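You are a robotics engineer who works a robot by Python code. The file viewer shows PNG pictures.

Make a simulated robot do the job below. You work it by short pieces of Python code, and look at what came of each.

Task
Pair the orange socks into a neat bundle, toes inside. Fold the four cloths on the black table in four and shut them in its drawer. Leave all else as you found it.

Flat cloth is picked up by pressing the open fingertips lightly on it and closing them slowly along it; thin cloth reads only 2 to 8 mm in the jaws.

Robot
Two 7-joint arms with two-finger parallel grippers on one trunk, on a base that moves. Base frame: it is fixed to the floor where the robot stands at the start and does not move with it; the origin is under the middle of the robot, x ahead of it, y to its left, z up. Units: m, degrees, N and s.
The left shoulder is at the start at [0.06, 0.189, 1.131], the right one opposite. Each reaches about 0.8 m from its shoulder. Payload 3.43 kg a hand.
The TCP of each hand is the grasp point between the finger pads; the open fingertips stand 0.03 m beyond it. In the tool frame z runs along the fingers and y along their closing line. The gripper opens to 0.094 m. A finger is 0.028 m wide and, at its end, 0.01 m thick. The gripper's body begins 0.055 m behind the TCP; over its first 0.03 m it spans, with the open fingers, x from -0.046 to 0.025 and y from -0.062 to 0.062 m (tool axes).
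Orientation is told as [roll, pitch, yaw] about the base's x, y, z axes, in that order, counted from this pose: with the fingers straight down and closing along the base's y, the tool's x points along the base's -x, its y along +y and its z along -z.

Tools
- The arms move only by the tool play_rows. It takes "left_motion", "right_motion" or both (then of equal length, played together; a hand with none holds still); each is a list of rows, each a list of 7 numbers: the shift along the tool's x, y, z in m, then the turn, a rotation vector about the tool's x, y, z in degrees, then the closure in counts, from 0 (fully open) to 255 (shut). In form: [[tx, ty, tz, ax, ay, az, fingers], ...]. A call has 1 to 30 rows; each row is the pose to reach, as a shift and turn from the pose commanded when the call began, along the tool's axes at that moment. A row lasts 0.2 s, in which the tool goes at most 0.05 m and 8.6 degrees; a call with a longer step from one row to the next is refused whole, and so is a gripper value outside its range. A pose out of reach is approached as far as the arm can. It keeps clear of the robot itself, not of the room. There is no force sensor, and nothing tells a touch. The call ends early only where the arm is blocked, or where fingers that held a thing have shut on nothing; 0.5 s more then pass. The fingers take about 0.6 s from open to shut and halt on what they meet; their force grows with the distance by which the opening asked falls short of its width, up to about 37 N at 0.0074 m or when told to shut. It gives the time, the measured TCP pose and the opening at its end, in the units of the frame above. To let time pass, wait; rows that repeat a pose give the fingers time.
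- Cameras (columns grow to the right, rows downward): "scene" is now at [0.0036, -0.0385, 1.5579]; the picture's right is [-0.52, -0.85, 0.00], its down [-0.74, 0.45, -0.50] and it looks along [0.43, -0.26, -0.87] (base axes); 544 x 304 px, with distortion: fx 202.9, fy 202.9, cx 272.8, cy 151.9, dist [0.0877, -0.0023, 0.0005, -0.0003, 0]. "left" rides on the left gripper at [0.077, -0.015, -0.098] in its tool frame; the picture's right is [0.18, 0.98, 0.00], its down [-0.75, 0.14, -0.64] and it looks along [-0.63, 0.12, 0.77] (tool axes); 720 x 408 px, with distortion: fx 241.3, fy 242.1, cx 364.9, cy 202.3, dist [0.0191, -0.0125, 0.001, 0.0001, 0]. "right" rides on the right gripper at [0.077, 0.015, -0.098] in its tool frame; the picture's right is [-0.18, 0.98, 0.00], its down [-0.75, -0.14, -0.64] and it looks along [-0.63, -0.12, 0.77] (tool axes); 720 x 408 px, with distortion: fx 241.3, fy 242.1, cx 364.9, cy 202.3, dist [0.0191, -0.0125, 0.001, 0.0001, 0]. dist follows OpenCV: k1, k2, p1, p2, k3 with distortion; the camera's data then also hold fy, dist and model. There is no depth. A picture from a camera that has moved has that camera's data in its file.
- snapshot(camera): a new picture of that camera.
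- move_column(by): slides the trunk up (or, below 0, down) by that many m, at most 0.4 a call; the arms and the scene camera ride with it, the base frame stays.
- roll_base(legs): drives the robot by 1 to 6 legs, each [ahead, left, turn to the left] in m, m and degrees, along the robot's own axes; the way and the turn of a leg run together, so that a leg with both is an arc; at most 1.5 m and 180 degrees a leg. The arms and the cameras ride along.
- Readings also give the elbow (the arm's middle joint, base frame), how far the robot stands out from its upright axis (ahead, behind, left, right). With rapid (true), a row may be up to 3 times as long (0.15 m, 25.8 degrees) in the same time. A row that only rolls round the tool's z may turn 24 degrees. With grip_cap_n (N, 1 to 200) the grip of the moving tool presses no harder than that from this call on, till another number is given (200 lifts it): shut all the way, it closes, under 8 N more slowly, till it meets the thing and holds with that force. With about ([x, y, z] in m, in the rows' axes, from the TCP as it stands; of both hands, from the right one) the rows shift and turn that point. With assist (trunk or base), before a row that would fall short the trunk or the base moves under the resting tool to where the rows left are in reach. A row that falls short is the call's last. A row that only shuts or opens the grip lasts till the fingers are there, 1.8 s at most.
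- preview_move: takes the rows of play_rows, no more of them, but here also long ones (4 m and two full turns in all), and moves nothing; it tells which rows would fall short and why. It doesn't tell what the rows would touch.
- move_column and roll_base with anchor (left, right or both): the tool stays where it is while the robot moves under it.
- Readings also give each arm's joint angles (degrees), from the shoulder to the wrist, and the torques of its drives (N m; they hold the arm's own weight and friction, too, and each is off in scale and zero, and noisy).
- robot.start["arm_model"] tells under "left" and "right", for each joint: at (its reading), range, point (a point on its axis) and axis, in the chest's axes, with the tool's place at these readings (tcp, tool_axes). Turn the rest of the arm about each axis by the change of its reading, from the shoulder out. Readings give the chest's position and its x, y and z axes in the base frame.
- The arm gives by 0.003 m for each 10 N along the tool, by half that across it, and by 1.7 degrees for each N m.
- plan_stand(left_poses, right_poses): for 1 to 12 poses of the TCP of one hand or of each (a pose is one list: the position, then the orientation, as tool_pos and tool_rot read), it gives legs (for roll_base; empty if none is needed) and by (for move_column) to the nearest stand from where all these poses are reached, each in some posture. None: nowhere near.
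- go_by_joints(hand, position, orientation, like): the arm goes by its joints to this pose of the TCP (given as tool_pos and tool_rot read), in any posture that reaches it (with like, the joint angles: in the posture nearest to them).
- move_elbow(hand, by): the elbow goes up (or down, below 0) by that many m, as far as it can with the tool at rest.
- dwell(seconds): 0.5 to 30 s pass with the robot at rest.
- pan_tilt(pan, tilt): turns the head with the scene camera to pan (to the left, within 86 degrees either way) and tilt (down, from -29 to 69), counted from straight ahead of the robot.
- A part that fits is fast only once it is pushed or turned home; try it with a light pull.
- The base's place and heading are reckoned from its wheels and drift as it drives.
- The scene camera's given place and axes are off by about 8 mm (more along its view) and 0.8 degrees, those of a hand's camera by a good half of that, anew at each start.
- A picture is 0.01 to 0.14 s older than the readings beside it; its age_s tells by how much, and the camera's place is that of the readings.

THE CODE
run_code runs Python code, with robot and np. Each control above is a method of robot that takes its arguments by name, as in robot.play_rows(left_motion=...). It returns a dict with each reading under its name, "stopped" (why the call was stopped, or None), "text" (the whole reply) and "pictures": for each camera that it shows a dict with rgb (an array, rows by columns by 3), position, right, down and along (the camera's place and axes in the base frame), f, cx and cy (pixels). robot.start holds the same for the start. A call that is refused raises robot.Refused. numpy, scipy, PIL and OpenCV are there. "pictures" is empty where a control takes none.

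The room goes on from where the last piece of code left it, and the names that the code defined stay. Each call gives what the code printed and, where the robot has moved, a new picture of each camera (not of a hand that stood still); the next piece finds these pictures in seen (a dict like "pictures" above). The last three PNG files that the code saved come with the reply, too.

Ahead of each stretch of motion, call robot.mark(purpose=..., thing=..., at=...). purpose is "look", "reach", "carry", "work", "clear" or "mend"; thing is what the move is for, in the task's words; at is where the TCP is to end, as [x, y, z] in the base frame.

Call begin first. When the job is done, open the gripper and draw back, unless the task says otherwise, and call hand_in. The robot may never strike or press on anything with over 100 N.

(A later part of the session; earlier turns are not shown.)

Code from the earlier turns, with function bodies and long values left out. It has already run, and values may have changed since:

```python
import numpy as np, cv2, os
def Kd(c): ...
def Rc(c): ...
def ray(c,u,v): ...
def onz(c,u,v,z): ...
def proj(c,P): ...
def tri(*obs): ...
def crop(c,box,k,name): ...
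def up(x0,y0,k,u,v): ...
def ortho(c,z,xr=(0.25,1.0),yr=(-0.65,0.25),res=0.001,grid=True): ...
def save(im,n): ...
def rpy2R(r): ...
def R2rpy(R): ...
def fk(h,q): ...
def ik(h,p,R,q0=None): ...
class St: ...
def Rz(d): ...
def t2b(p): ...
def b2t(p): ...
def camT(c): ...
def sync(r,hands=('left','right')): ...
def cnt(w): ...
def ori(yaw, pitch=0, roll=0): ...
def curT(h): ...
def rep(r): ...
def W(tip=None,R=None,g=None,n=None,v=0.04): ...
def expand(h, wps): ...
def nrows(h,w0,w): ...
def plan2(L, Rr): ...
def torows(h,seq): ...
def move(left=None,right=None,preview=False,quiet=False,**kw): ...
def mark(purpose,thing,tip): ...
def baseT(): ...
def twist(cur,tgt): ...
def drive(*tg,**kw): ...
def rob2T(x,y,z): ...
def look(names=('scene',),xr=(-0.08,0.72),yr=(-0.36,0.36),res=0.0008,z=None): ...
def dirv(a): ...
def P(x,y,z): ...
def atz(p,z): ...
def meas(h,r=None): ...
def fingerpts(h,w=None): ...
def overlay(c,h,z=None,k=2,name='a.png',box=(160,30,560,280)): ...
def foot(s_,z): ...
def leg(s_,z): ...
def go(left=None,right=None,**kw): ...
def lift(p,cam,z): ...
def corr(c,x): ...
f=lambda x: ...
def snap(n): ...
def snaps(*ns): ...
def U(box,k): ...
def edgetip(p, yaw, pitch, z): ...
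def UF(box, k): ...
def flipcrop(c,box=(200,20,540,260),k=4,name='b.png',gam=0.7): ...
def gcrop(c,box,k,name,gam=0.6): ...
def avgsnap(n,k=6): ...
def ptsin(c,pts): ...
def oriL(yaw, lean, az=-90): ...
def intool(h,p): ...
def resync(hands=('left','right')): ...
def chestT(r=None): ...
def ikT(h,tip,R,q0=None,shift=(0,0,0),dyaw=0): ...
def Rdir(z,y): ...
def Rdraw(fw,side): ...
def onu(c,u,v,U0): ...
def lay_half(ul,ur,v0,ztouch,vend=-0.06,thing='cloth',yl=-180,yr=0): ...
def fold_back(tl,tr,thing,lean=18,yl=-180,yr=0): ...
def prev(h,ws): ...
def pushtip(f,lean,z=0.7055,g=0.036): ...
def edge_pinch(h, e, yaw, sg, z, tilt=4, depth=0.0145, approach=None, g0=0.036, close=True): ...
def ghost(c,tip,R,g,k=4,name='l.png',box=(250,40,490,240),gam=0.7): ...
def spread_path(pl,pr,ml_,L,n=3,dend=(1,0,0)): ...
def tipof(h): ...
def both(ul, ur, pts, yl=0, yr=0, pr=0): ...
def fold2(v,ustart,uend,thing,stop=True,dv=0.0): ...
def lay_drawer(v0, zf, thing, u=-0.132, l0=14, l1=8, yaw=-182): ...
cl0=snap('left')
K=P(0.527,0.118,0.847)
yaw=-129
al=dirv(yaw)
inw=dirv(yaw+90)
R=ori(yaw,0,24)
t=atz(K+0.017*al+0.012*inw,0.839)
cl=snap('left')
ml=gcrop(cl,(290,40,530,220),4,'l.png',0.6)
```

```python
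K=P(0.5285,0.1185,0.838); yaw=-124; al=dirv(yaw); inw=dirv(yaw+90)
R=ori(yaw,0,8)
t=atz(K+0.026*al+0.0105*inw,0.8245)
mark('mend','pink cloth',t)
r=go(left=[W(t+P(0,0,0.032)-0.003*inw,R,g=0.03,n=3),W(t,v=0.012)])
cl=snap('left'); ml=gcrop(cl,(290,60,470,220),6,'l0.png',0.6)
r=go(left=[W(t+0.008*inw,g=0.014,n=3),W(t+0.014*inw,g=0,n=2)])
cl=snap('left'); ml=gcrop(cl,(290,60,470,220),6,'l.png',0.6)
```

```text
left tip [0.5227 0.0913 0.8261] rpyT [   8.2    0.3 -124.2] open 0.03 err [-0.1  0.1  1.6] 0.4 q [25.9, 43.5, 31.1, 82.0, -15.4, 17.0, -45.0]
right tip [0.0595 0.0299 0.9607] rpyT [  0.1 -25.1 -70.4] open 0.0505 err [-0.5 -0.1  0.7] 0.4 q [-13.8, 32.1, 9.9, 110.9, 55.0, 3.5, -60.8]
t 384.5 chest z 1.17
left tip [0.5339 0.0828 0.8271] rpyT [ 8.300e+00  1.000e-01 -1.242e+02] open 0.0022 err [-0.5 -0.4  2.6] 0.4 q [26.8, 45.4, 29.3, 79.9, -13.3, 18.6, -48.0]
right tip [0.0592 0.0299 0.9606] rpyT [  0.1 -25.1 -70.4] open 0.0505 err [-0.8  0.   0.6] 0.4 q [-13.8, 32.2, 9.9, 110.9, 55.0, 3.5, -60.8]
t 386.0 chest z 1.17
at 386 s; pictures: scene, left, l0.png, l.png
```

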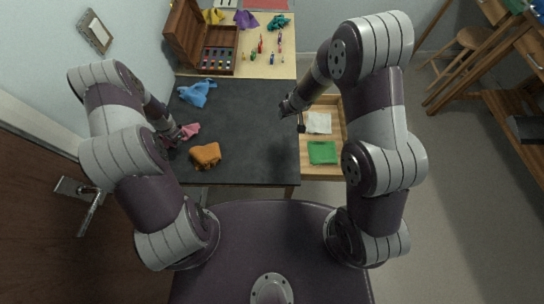

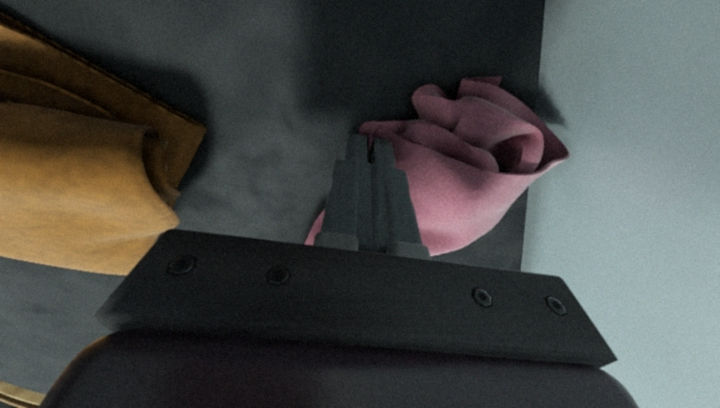

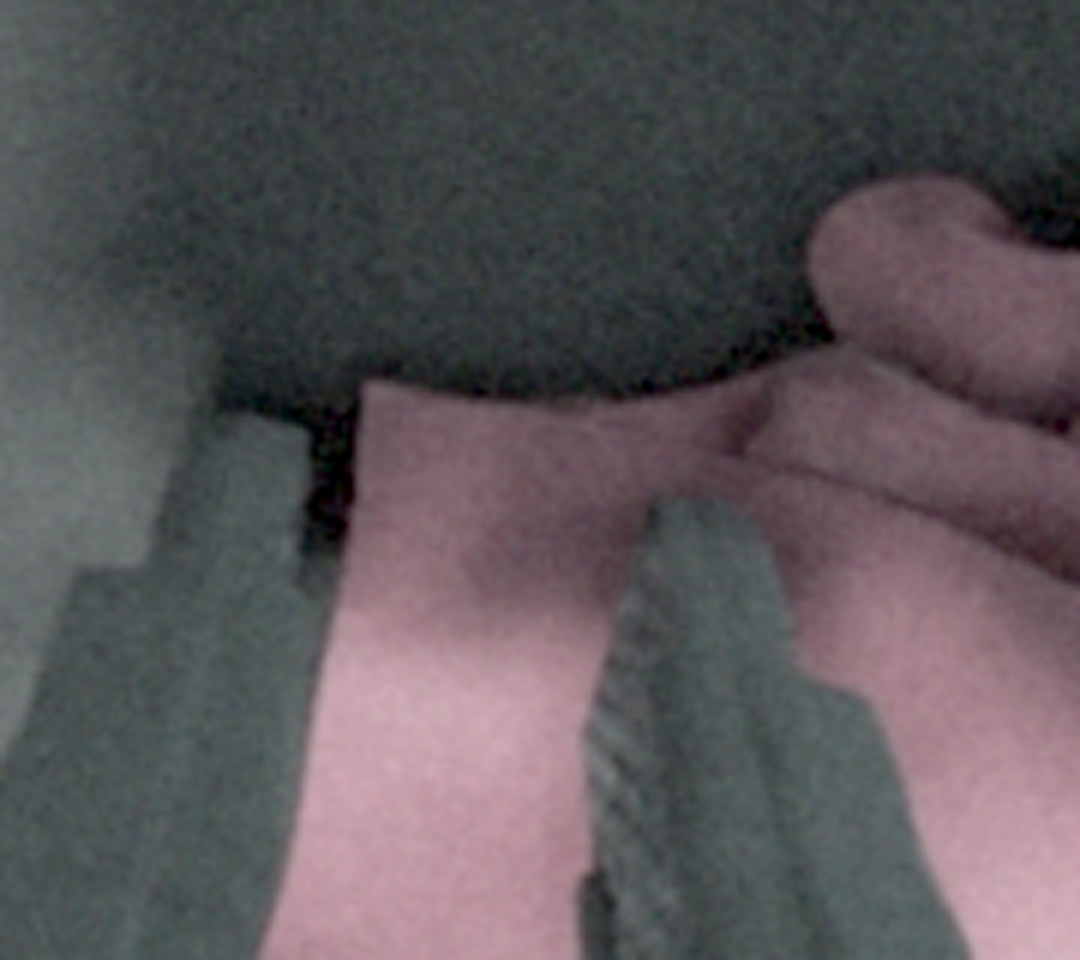

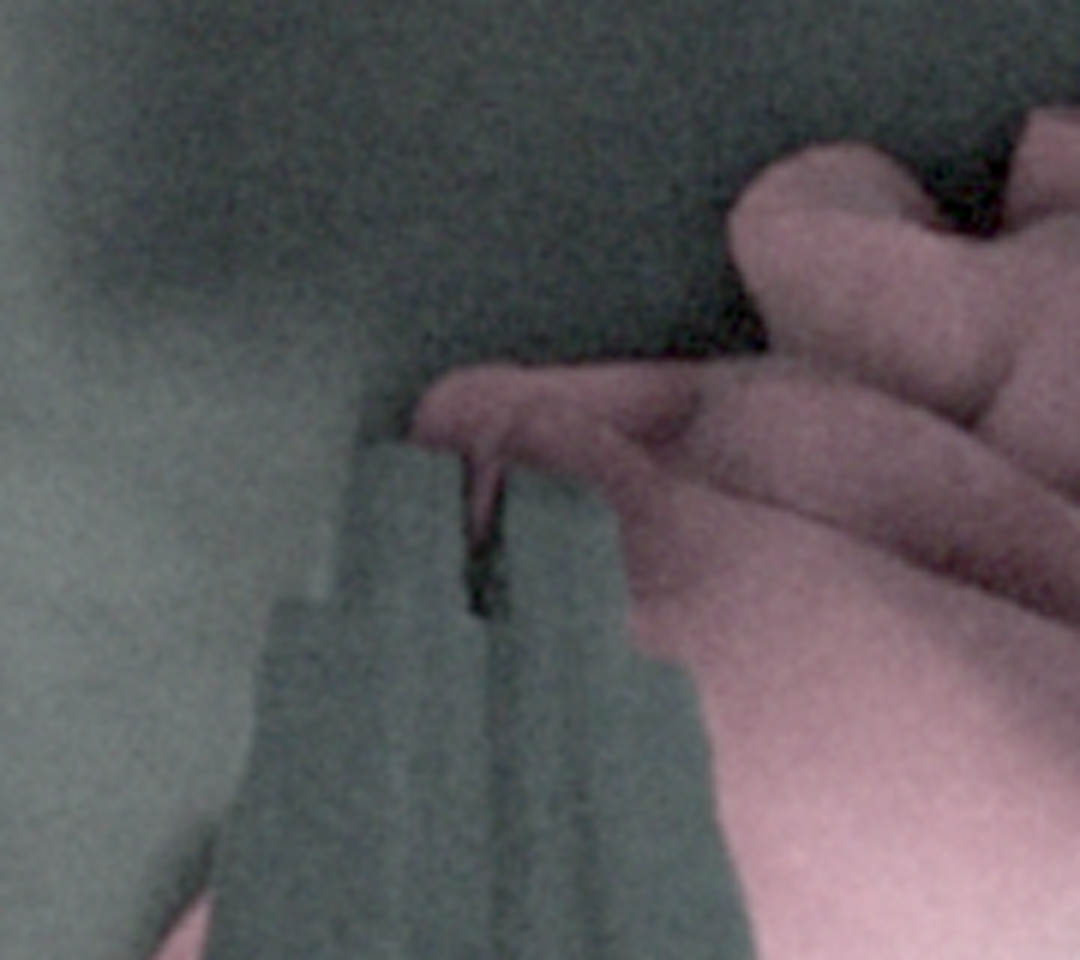

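```python
mark('work','pink cloth',P(0.22,-0.04,1.205))
r=go(left=[W(P(0.533,0.07,0.88),ori(-124,0,6),v=0.02),W(P(0.51,0.03,1.04),oriL(-124,10,-70),v=0.04),W(P(0.44,0.0,1.19),oriL(-124,22,-80),v=0.04),W(P(0.22,-0.04,1.205),oriL(-124,26,-98),v=0.035)],
     right=[W(P(0.06,0.04,0.96),ori(-66,30),n=2),W(P(0.07,0.06,0.96),ori(-58,40)),W(P(0.09,0.08,0.96),ori(-50,48)),W(P(0.11,0.085,0.96),ori(-48,52))])
robot.dwell(seconds=0.8)
cs=snap('scene'); cr=snap('right'); cl=snap('left')
mr=flipcrop(cr,(270,40,450,260),5,'r.png')
ms=gcrop(cs,(215,60,285,135),13,'s.png',0.8)
```

```text
left tip [ 0.2182 -0.0397  1.2047] rpyT [  12.5  -23.3 -126.7] open 0.0022 err [-1.9  0.5 -0.4] 0.4 q [-11.1, 17.3, 11.8, 73.9, -2.5, 50.7, -21.3]
right tip [0.109  0.0852 0.9603] rpyT [ -0.2 -52.1 -48.1] open 0.0505 err [-0.9  0.3  0.2] 0.3 q [-10.5, -11.8, 83.9, 85.3, 132.8, 34.4, -159.3]
t 391.2 chest z 1.1702
at 392 s; pictures: scene, right, left, r.png, s.png
```

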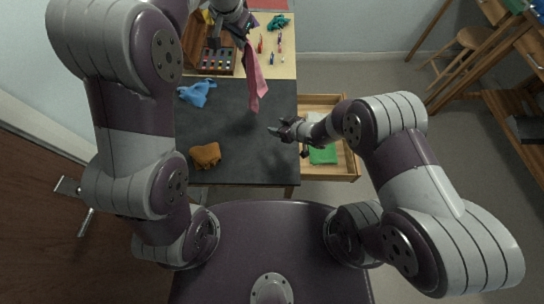

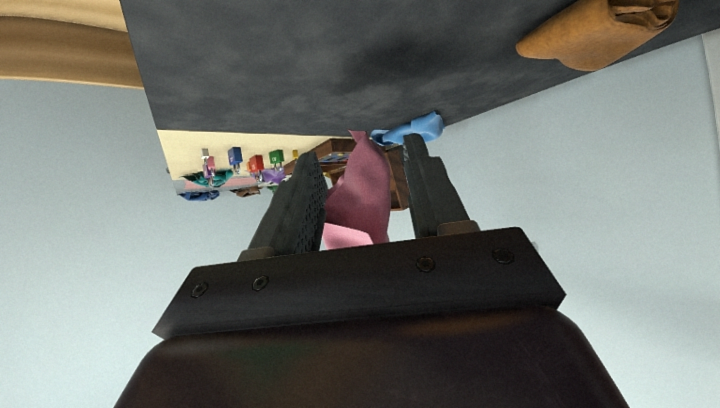

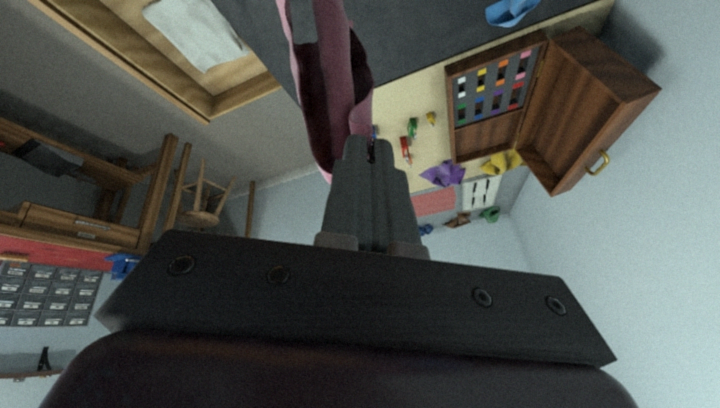

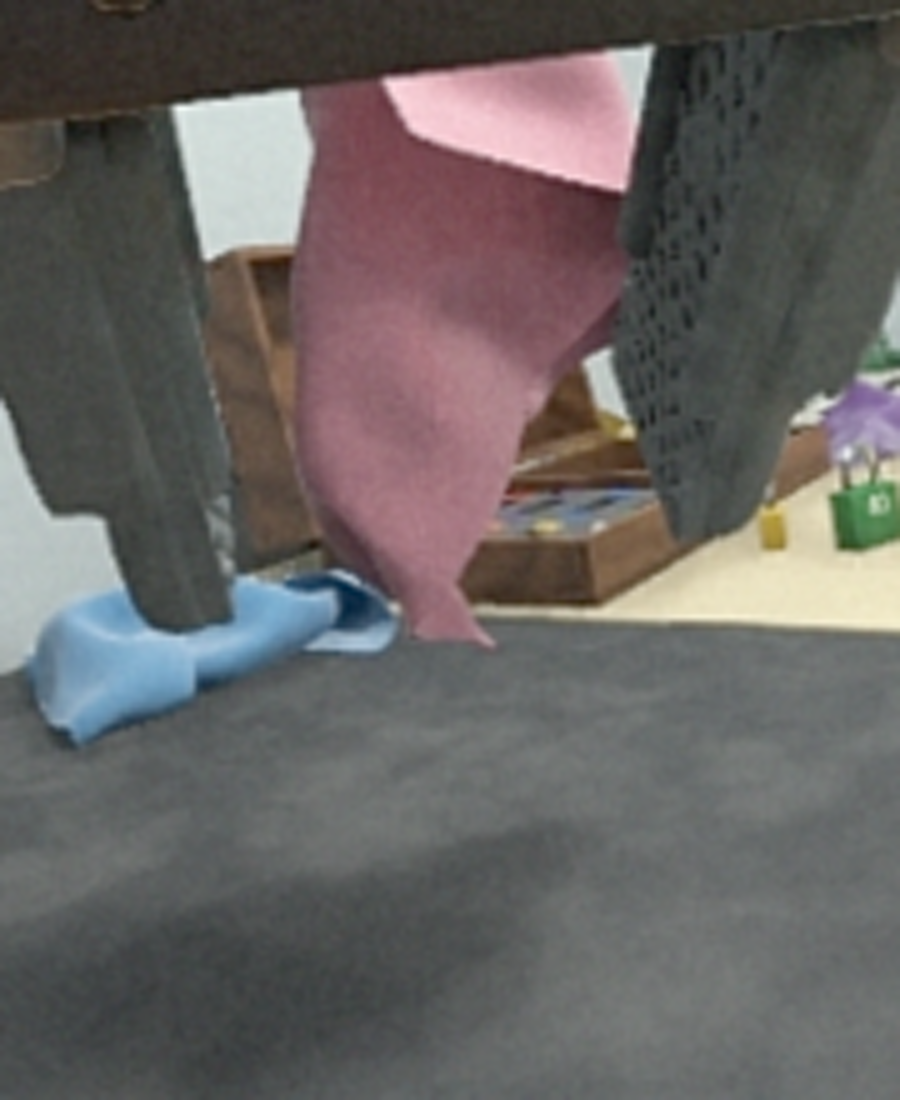

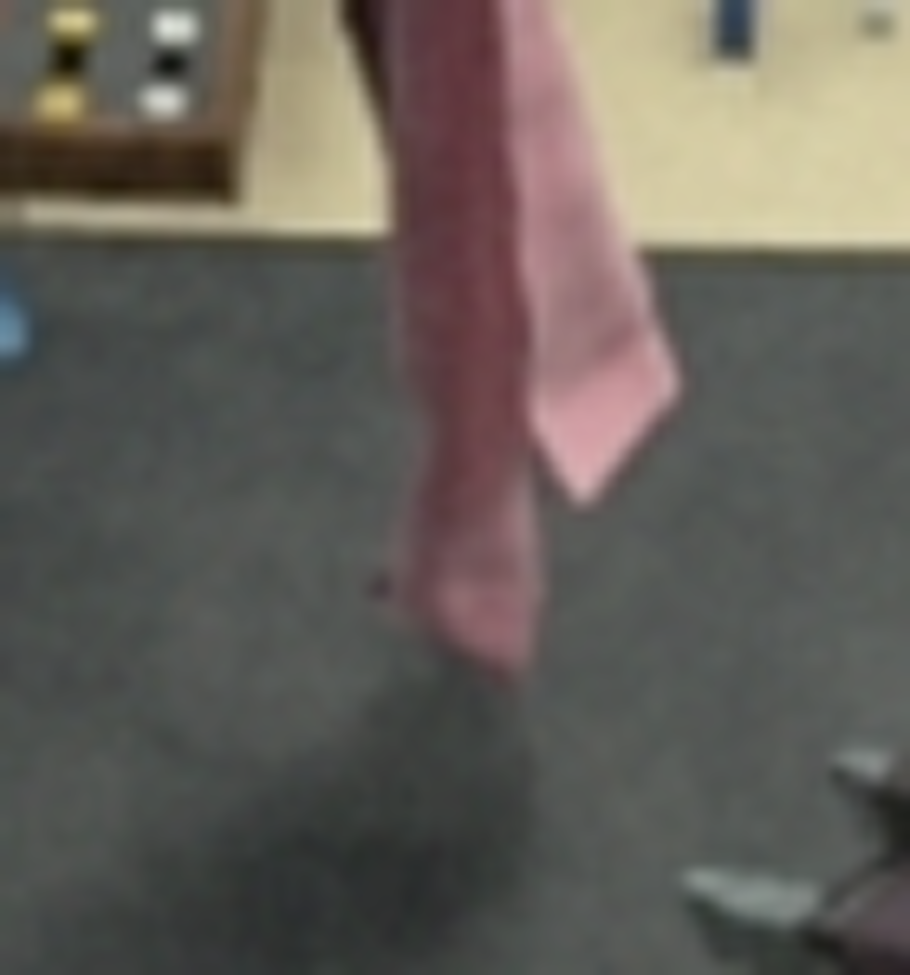

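```python
tipL=P(0.218,-0.0397,1.2047)
for n,a,b in (('corner',(410,132),(585,508)),('right',(625,192),(682,385)),('left',(385,78),(535,405)),('bottom',(492,645),(520,685)),('bot2',(412,637),(385,595))):
    q,e=tri((cr,*mr(*a)),(cs,*ms(*b))); print(n,q.round(4),e,np.linalg.norm(q-tipL).round(3))
gcrop(cl,(260,0,400,200),5,'l.png',0.6)
gcrop(cs,(225,25,285,120),10,'s.png',0.7)
```

```text
corner [ 0.1637 -0.0014  1.0168] [0.0014, 0.0014] 0.199
right [ 0.1393 -0.0595  1.0025] [0.0036, 0.0036] 0.218
left [ 0.1795 -0.0217  1.0349] [0.0012, 0.0012] 0.175
bottom [ 0.1901 -0.0371  0.8955] [0.0054, 0.0054] 0.31
bot2 [ 0.2425 -0.0806  0.8853] [0.0007, 0.0007] 0.323
at 392 s; pictures: l.png, s.png
```

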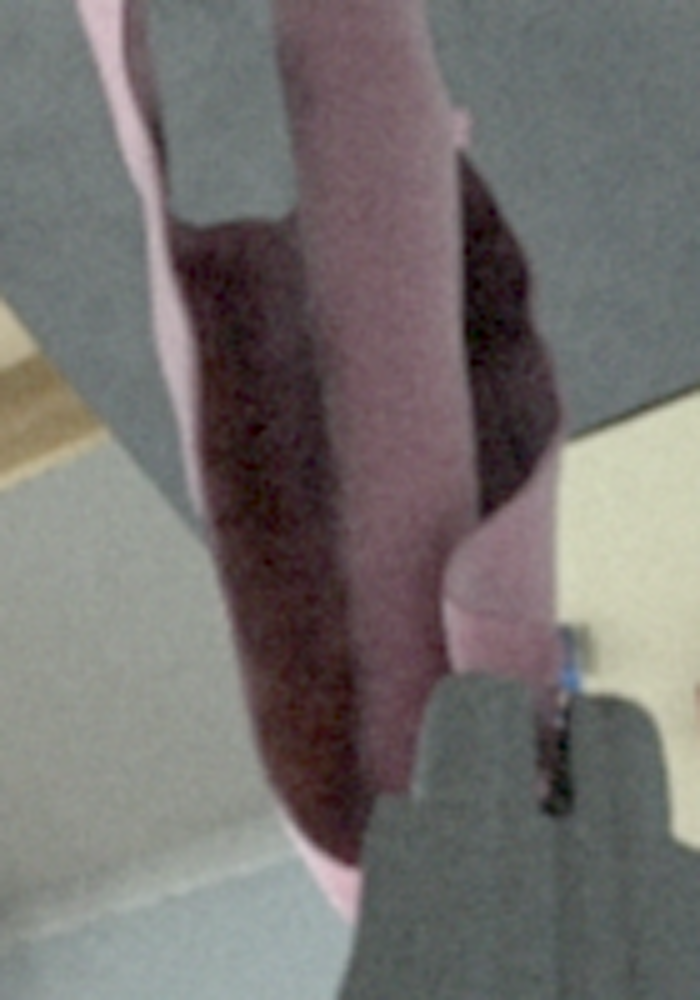

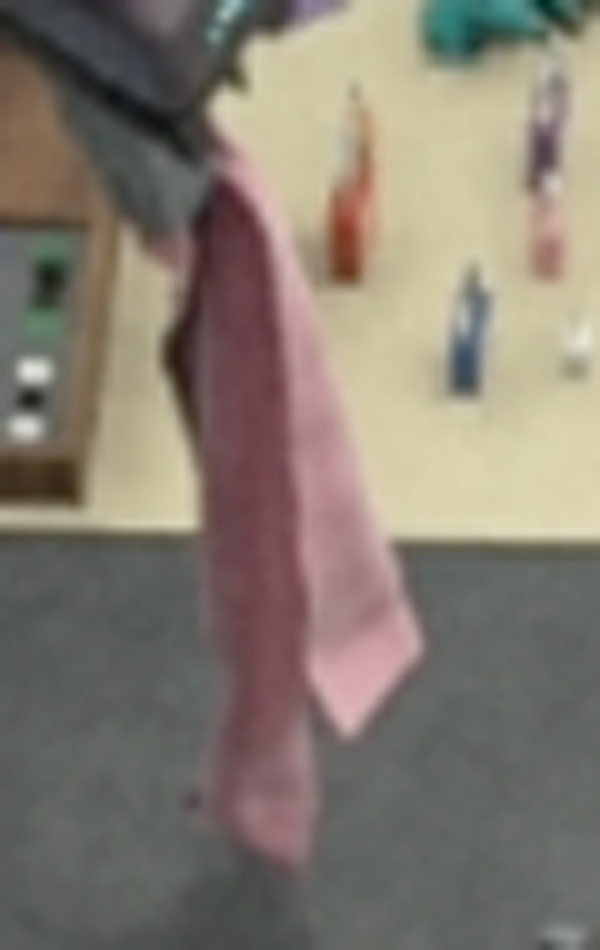

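```python
r=go(left=[W(P(0.235,-0.02,1.19),oriL(-60,22,-85),v=0.02)],right=[W(P(0.08,0.06,1.01),ori(-52,54),g=0.05,v=0.02)])
robot.dwell(seconds=0.8)
cs=snap('scene'); cr=snap('right'); cl=snap('left')
mr=flipcrop(cr,(270,40,450,260),5,'r.png')
ms=gcrop(cs,(215,55,285,130),13,'s.png',0.8)
ml=gcrop(cl,(200,0,460,220),4,'l.png',0.6)
```

```text
left tip [ 0.2338 -0.0196  1.19  ] rpyT [ -9.3 -20.2 -58.5] open 0.0022 err [-1.4  0.5 -0. ] 0.5 q [-12.2, 15.1, 15.5, 73.8, -8.6, 54.8, 46.3]
right tip [0.0796 0.0594 1.0106] rpyT [  0.3 -54.  -52.5] open 0.0505 err [-0.4 -0.6  0.6] 0.3 q [-5.3, -10.6, 70.3, 94.0, 128.0, 34.2, -154.2]
t 398.1 chest z 1.1699
at 399 s; pictures: scene, right, left, r.png, s.png, l.png
```

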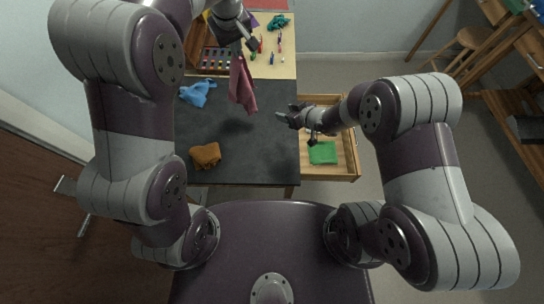

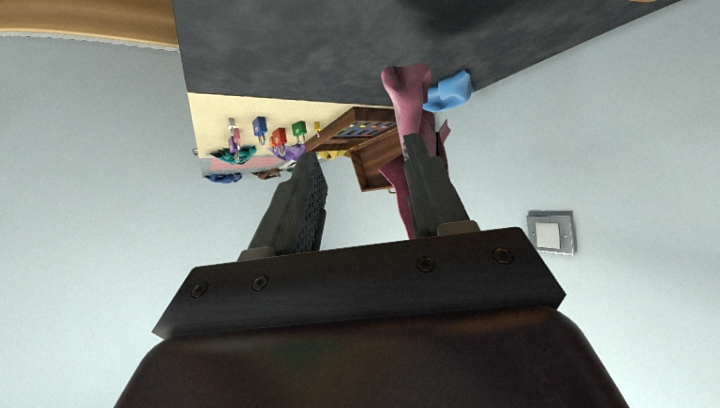

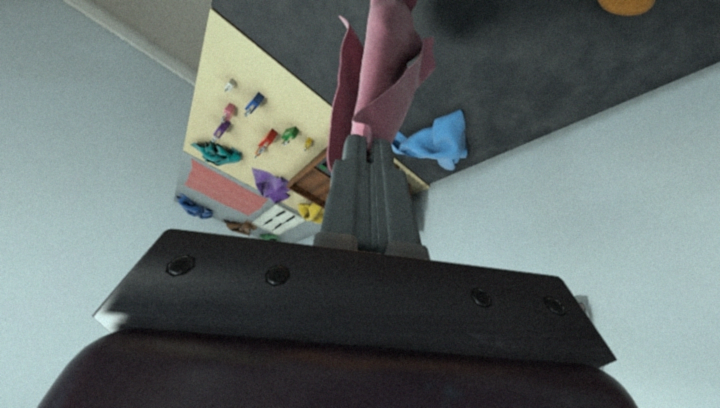

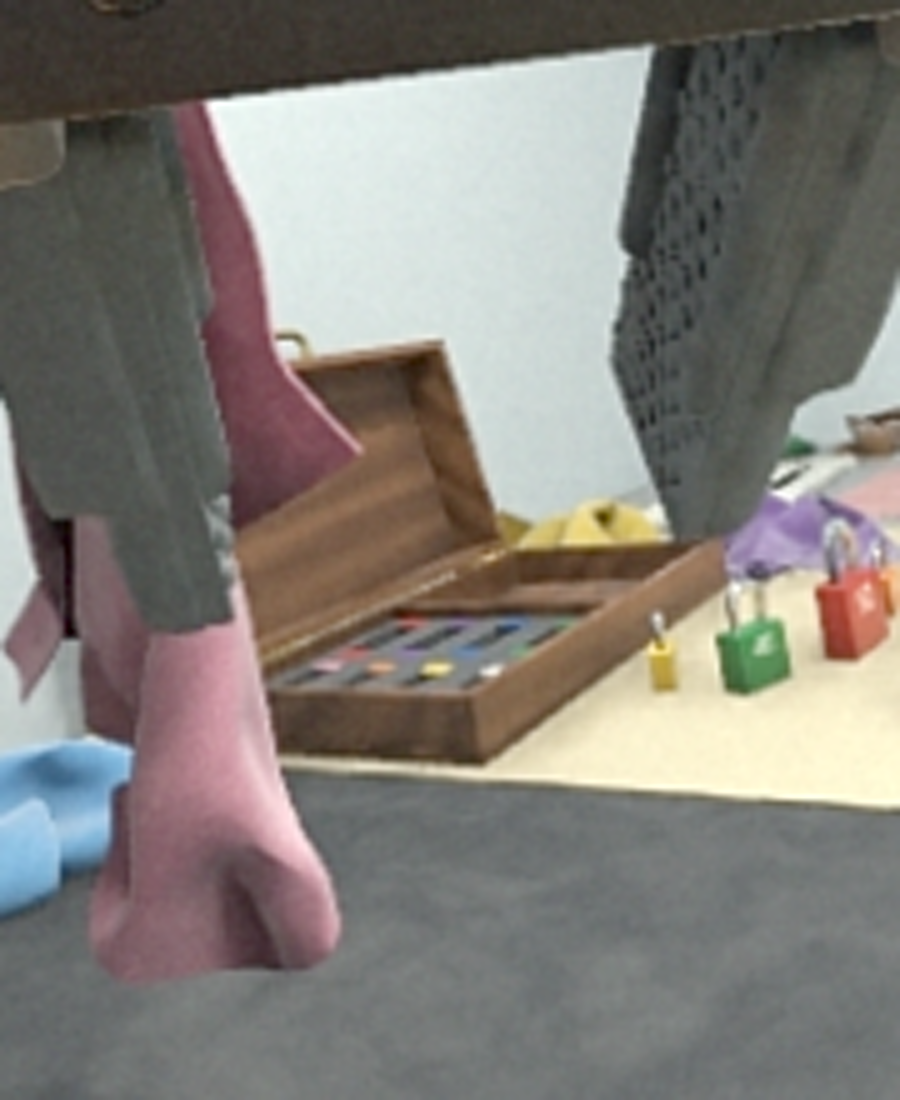

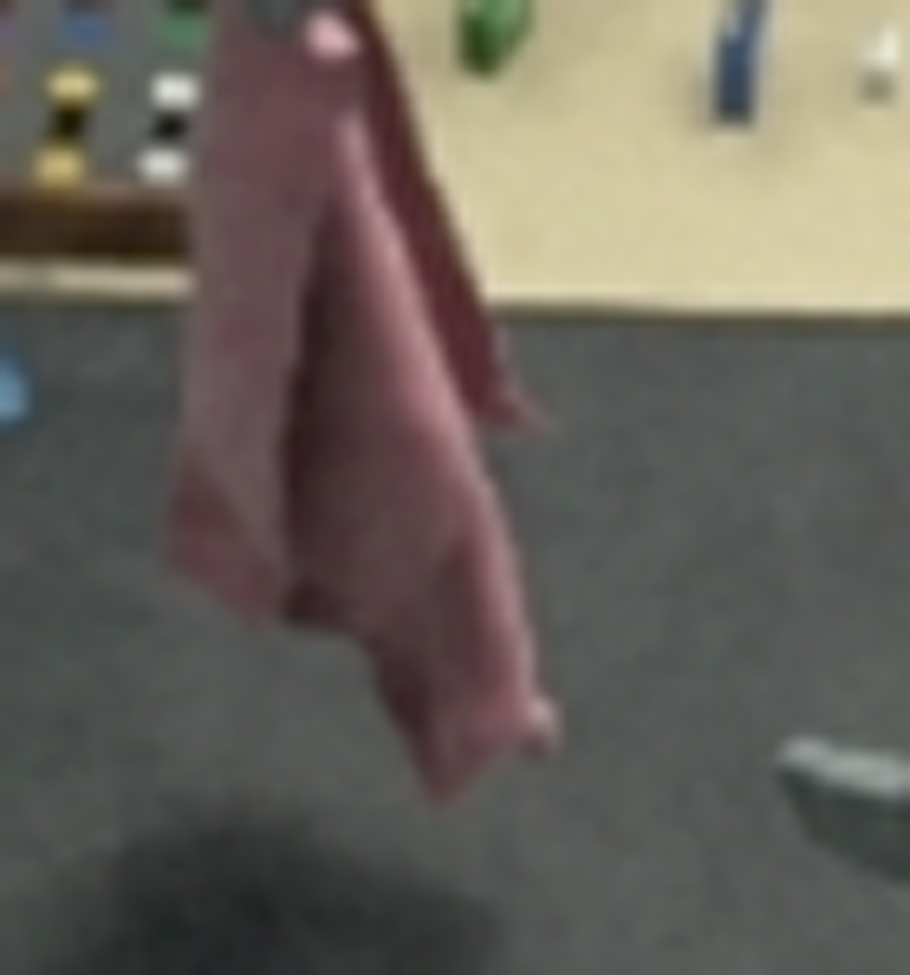

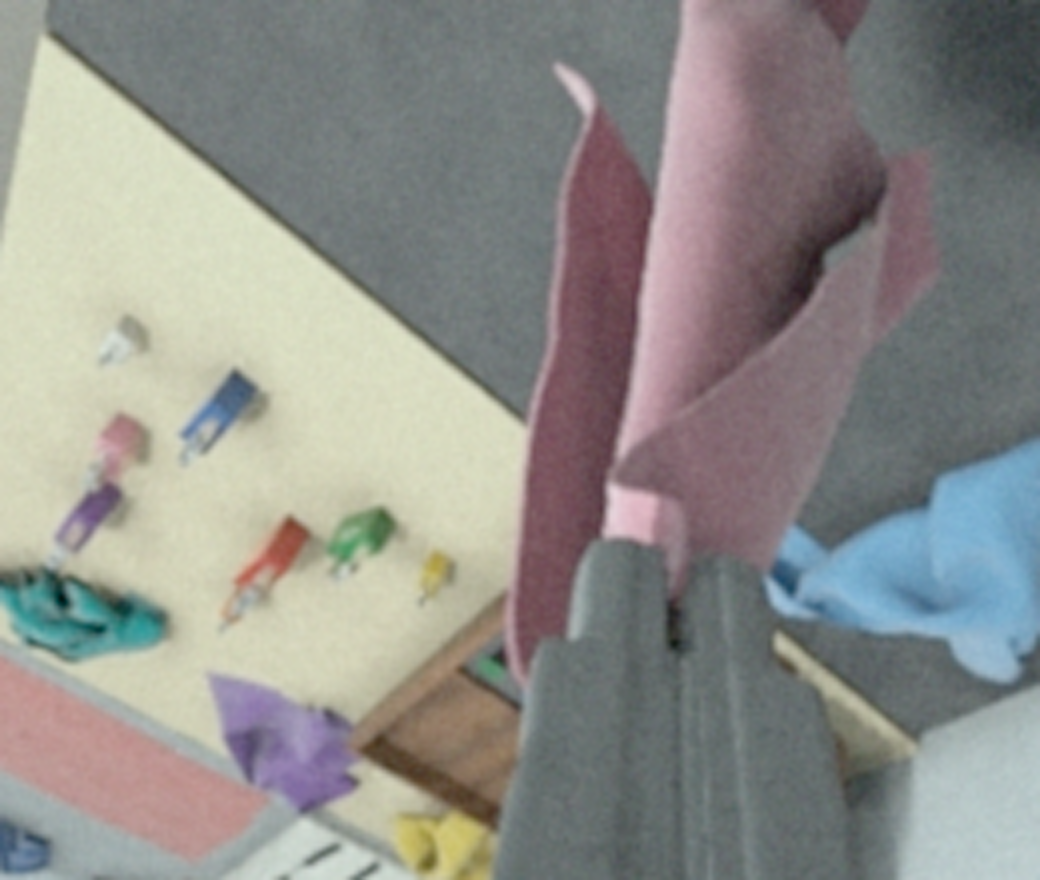

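```python
C,e=tri((cr,*mr(360,450)),(cl,*ml(556,63))); print(C,e, tri((cr,*mr(360,450)),(cs,*ms(545,432))),tri((cl,*ml(556,63)),(cs,*ms(545,432))))
Bd,e=tri((cr,*mr(275,350)),(cl,*ml(580,135))); print('bend',Bd,e)
for px in ((240,525),):
    o,d=ray(cr,*mr(*px))
    for s in (0.26,0.28,0.3,0.32): q=o+s*d; print(s,q.round(3),((proj(cl,q[None])[0]-[200,0]+0.5)*4).round())
print(cr['position'])
```

```text
[ 0.17791396 -0.06511326  1.00302745] [0.0026, 0.0026] (array([ 0.17818135, -0.06902267,  1.00330751]), [0.0006, 0.0006]) (array([ 0.17881846, -0.05826629,  1.01326138]), [0.0011, 0.0011])
bend [ 0.19211318 -0.05763275  1.03176422] [0.0008, 0.0008]
0.26 [ 0.169 -0.009  0.996] [ 654. -205.]
0.28 [ 0.182 -0.024  0.994] [660. -90.]
0.3 [ 0.195 -0.039  0.991] [666.   9.]
0.32 [ 0.208 -0.054  0.989] [671.  96.]
[-0.00116162  0.18541702  1.0242    ]
at 399 s; pictures: none, as the robot has not moved
```

```python
C=P(0.178,-0.065,1.004)
for yaw,pitch in ((-15,45),(-22,45),(-22,52),(-30,50)):
    R=ori(yaw,pitch); t=C+0.018*dirv(-10)+P(0,0,0.002)
    print(yaw,pitch,prev('right',[W(t-0.04*dirv(yaw)+P(0,0,0.01),R,g=0.026),W(t)])[:200], ikT('right',t,R))
```

```text
-15 45 every row is in reach (array([ -11.,   47.,   26.,   52.,   57.,   50., -101.]), np.float64(0.0), np.float64(0.0))
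-22 45 every row is in reach (array([ -12.,   42.,   28.,   58.,   62.,   42., -101.]), np.float64(0.0), np.float64(0.0))
-22 52 every row is in reach (array([ -10.,   41.,   32.,   59.,   74.,   44., -114.]), np.float64(0.0), np.float64(0.0))
-30 50 every row is in reach (array([ -13.,   37.,   32.,   65.,   79.,   35., -113.]), np.float64(0.0), np.float64(0.0))
at 400 s; pictures: scene
```

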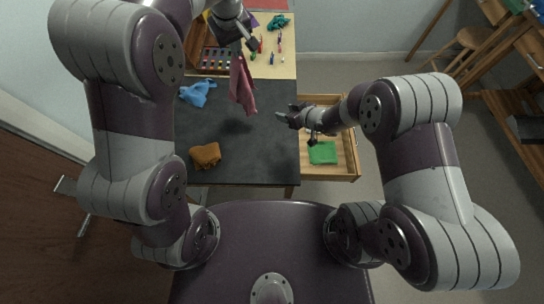

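```python
yaw=-18; R=ori(yaw,48); t=C+0.018*dirv(-10)+P(0,0,0.002)
mark('reach','pink cloth',t)
r=go(right=[W(t-0.045*dirv(yaw)+P(0,0,0.012),R,g=0.028,v=0.03)])
cr2=snap('right'); cl2=snap('left')
mr2=flipcrop(cr2,(290,50,430,220),6,'r.png')
ml2=gcrop(cl2,(260,0,420,120),6,'l.png',0.6)
```

```text
left tip [ 0.2338 -0.02    1.1894] rpyT [ -9.3 -20.1 -58.5] open 0.0022 err [-1.4  0.1 -0.6] 0.5 q [-12.2, 14.8, 15.6, 74.1, -8.6, 54.6, 46.4]
right tip [ 0.1527 -0.0554  1.0182] rpyT [  0.3 -47.9 -18.2] open 0.0276 err [-0.2 -1.3  0.2] 0.2 q [-6.1, 38.2, 28.8, 63.0, 64.7, 48.9, -111.3]
t 401.9 chest z 1.1698
at 402 s; pictures: scene, right, r.png, l.png
```

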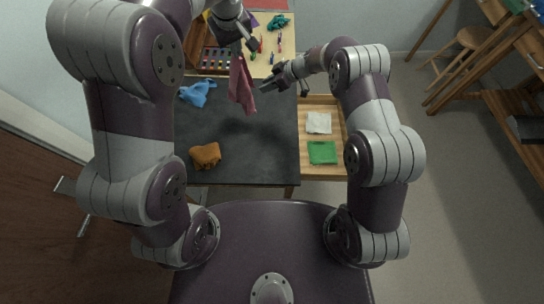

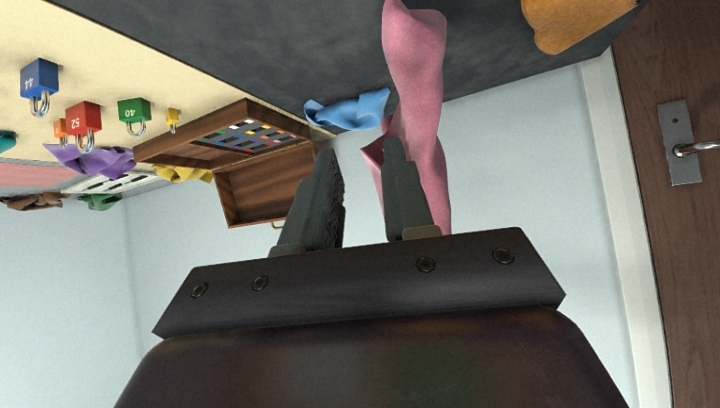

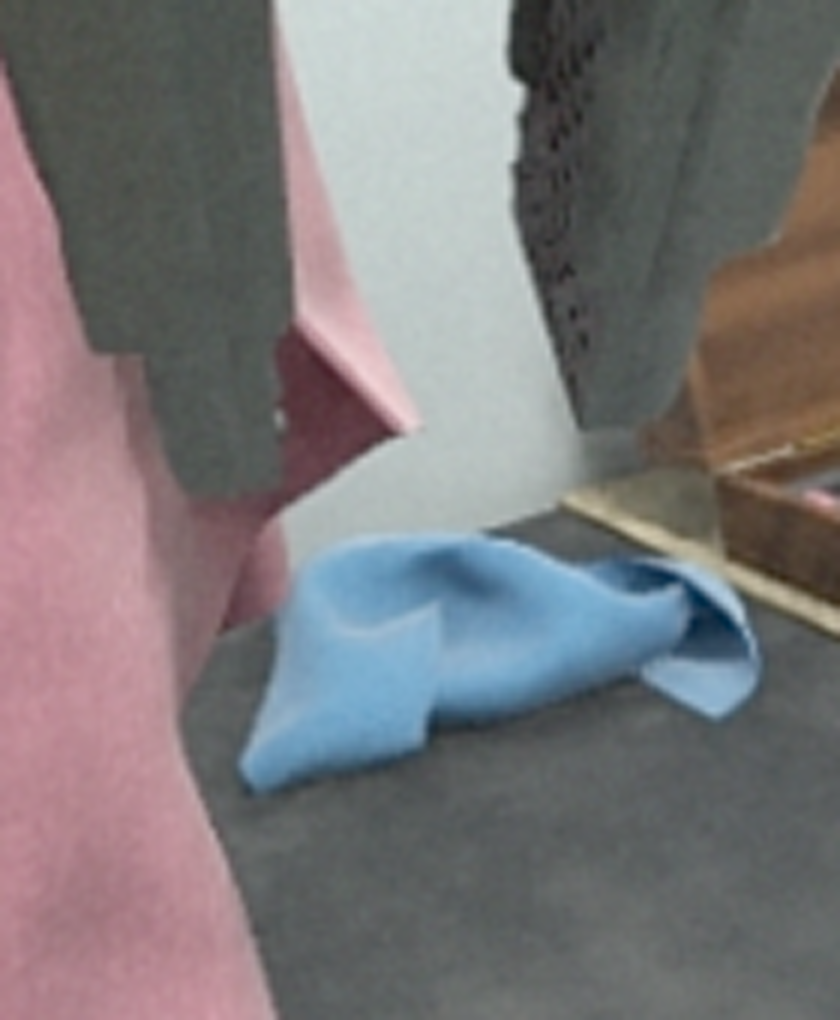

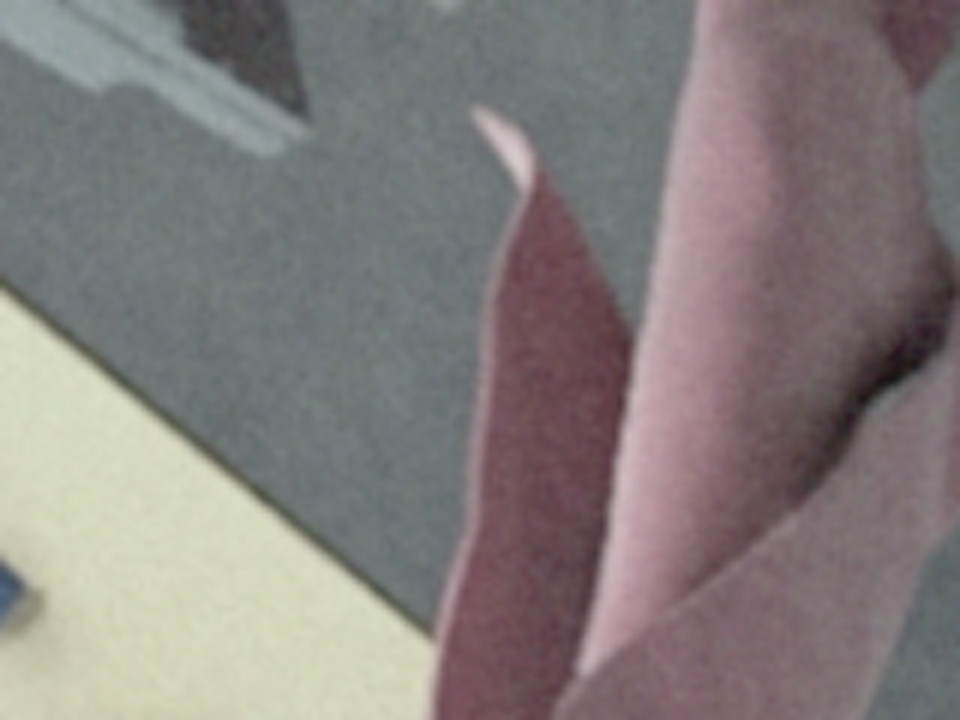

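```python
C,e=tri((cr,*mr(360,450)),(cr2,*mr2(402,434))); print(C,e)
Bd,e=tri((cr,*mr(278,358)),(cr2,*mr2(295,318))); print(Bd,e)
print(tri((cl2,*ml2(473,106)),(cr2,*mr2(402,434))))
for q in (C,Bd): print(((q-t)@R*1000).round(1))
```

```text
[ 0.17363371 -0.06449715  1.00247046] [0.0016, 0.0016]
[ 0.18532296 -0.05540785  1.02253881] [0.0077, 0.0077]
(array([ 0.18031181, -0.06736688,  0.99856014]), [0.0006, 0.0006])
[ 17.4  -3.4 -14.1]
[ -3.    8.9 -21.3]
at 402 s; pictures: none, as the robot has not moved
```

```python
t2=t+0.008*R[:,0]+0.003*R[:,1]+0.005*R[:,2]
r=go(right=[W(t2-0.024*dirv(yaw)+P(0,0,0.005),g=0.03,v=0.015),W(t2,v=0.011)])
cr3=snap('right'); flipcrop(cr3,(290,50,430,220),6,'r0.png')
r=go(right=[W(t2,g=0,n=3)])
cr3=snap('right'); flipcrop(cr3,(290,50,430,220),6,'r.png')
```

```text
left tip [ 0.2338 -0.0194  1.1897] rpyT [ -9.3 -20.2 -58.5] open 0.0022 err [-1.5  0.7 -0.3] 0.5 q [-12.2, 14.8, 15.6, 74.1, -8.6, 54.6, 46.4]
right tip [ 0.195  -0.0656  0.9977] rpyT [  0.1 -48.1 -18.3] open 0.0307 err [-0.1 -0.8  0.9] 0.3 q [-10.7, 44.2, 27.3, 57.9, 66.2, 45.8, -108.7]
t 404.4 chest z 1.1698
left tip [ 0.2338 -0.0196  1.1896] rpyT [ -9.3 -20.2 -58.5] open 0.0022 err [-1.4  0.5 -0.4] 0.5 q [-12.2, 14.9, 15.6, 74.0, -8.6, 54.7, 46.4]
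right tip [ 0.195  -0.0659  0.9976] rpyT [ -0.1 -48.1 -18.2] open 0.002 err [-0.1 -1.   0.8] 0.3 q [-10.7, 44.2, 27.4, 57.9, 66.2, 45.7, -108.9]
t 410.4 chest z 1.1698
at 410 s; pictures: scene, right, r0.png, r.png
```

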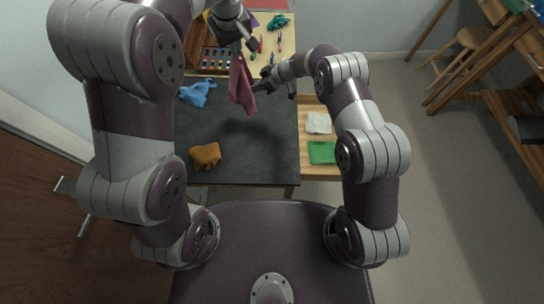

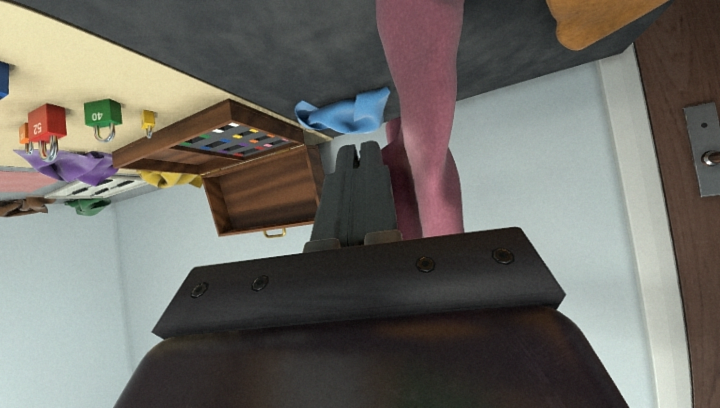

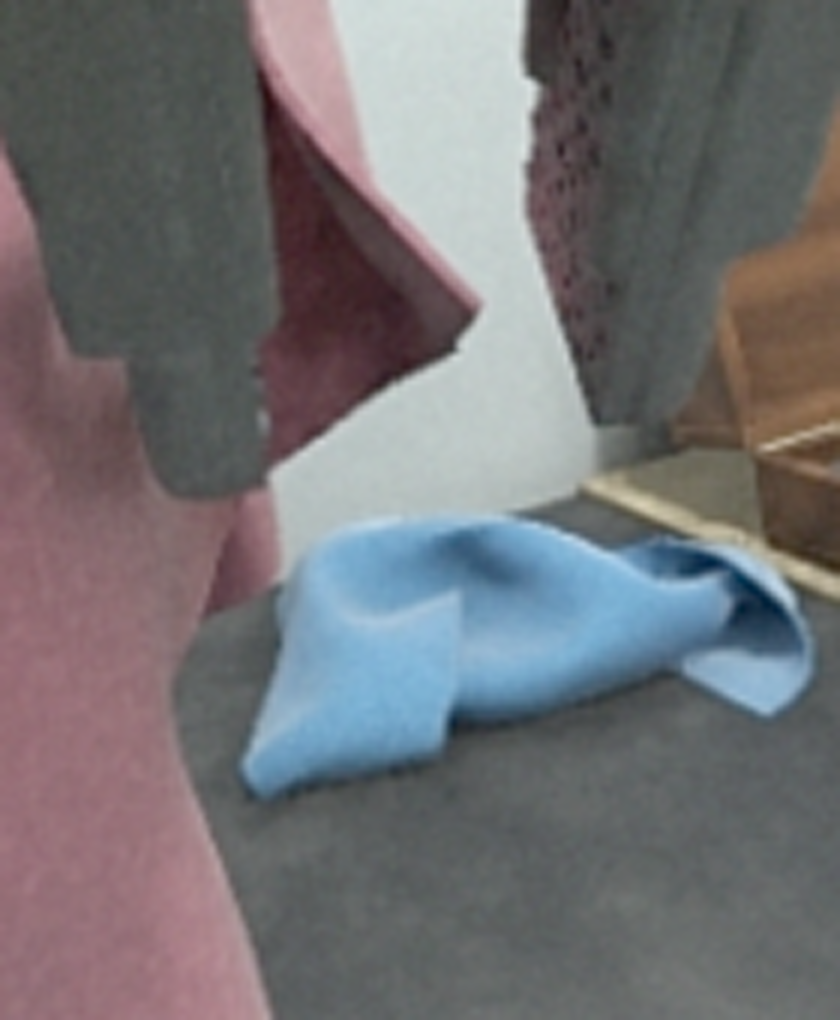

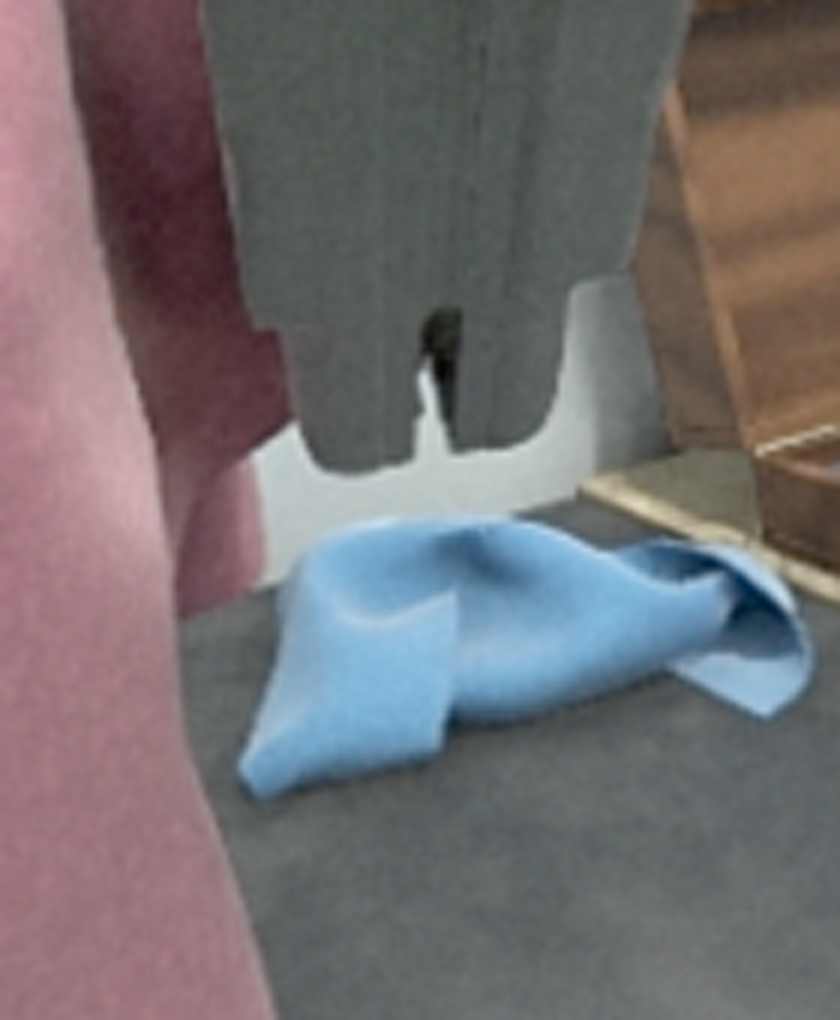

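```python
sp=spread_path(tipof('left'),tipof('right'),P(0.166,0.19,1.11),0.205)
print(np.round(sp,3))
mark('work','pink cloth',sp[-1][0])
r=go(left=[W(sp[0][0],oriL(-100,20,-90)),W(sp[1][0],oriL(-140,15,-90)),W(sp[2][0],ori(-180,0,10))],
     right=[W(sp[0][1],ori(-16,38)),W(sp[1][1],ori(-10,26,-5)),W(sp[2][1],ori(0,14,-10))])
robot.dwell(seconds=0.6)
cs=snap('scene'); cr=snap('right'); cl=snap('left')
ms=gcrop(cs,(190,80,330,210),7,'s.png',0.7)
```

```text
[[[0.255 0.053 1.176]
  [0.142 0.017 1.022]]

 [[0.271 0.121 1.143]
  [0.094 0.104 1.066]]

 [[0.268 0.19  1.11 ]
  [0.064 0.19  1.11 ]]]
left tip [0.2681 0.1908 1.11  ] rpyT [ 10.   0. 180.] open 0.0022 err [-0.4  0.8 -0. ] 0.0 q [-10.7, -15.3, 24.9, 117.6, -2.8, 43.0, -76.7]
right tip [0.0642 0.1898 1.11  ] rpyT [-10.4 -14.   -0.4] open 0.002 err [ 0.8  0.1 -0.1] 0.6 q [-15.6, -17.1, 31.4, 113.0, 16.5, 40.0, -84.9]
t 414.4 chest z 1.1736
at 415 s; pictures: scene, right, left, s.png
```

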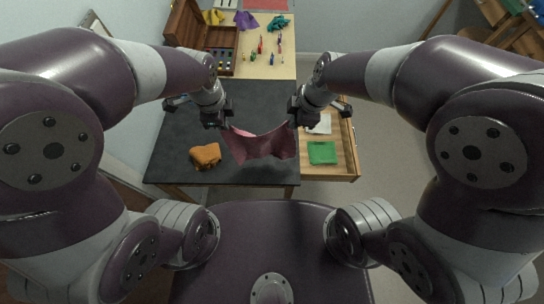

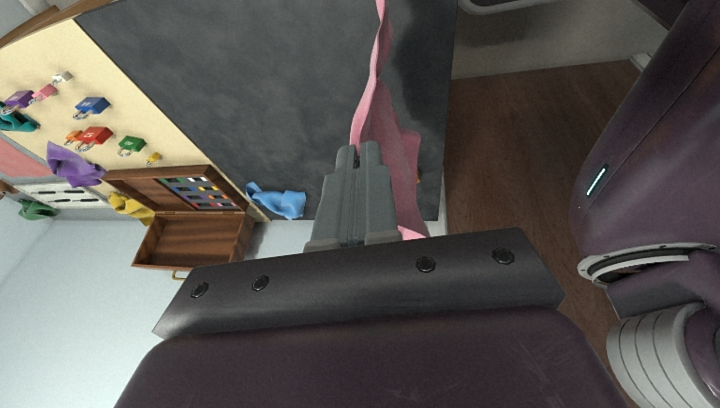

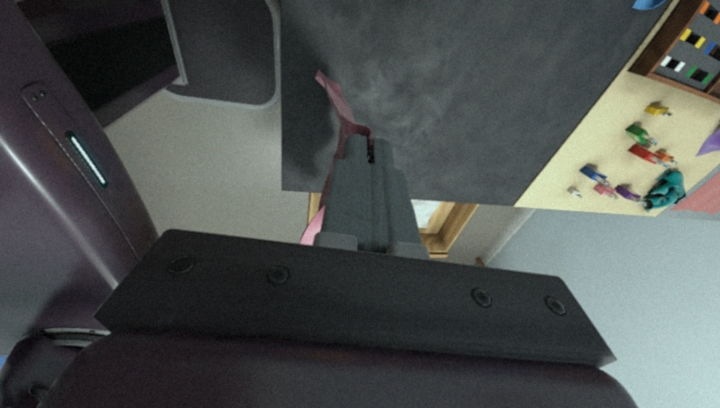

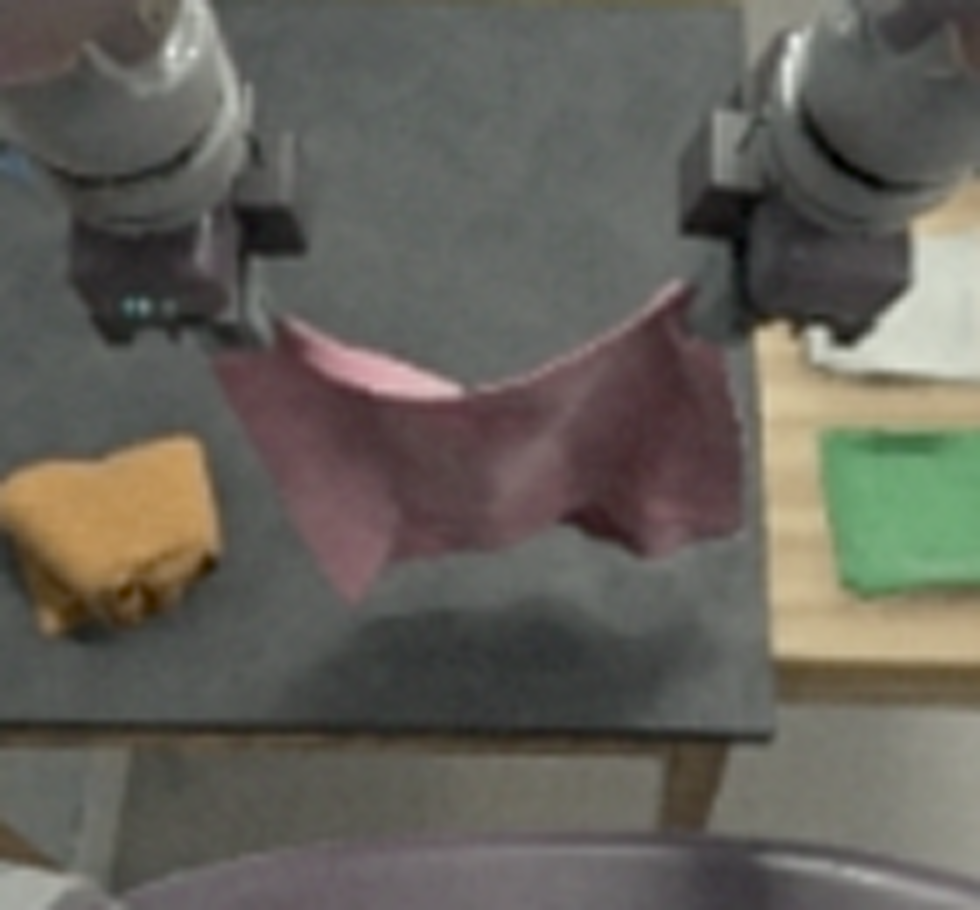

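```python
r=go(left=[W(P(0.279,0.2,1.11),ori(-180,0,10),v=0.01)],right=[W(P(0.051,0.2,1.11),ori(0,12,-10),v=0.01)])
robot.dwell(seconds=0.5)
cs=snap('scene'); cr=snap('right'); cl=snap('left')
ms=gcrop(cs,(190,80,330,210),7,'s.png',0.7)
```

```text
left tip [0.2785 0.2006 1.11  ] rpyT [  10.     0.4 -179.9] open 0.0022 err [-0.7  0.6 -0. ] 0.4 q [-9.1, -17.2, 25.4, 120.0, -3.1, 42.0, -78.1]
right tip [0.0512 0.2004 1.1104] rpyT [-10.3 -12.2  -0.4] open 0.002 err [0.2 0.6 0.3] 0.6 q [-14.9, -18.8, 31.0, 115.8, 14.2, 39.6, -84.1]
t 418.4 chest z 1.1776
at 419 s; pictures: scene, right, left, s.png
```

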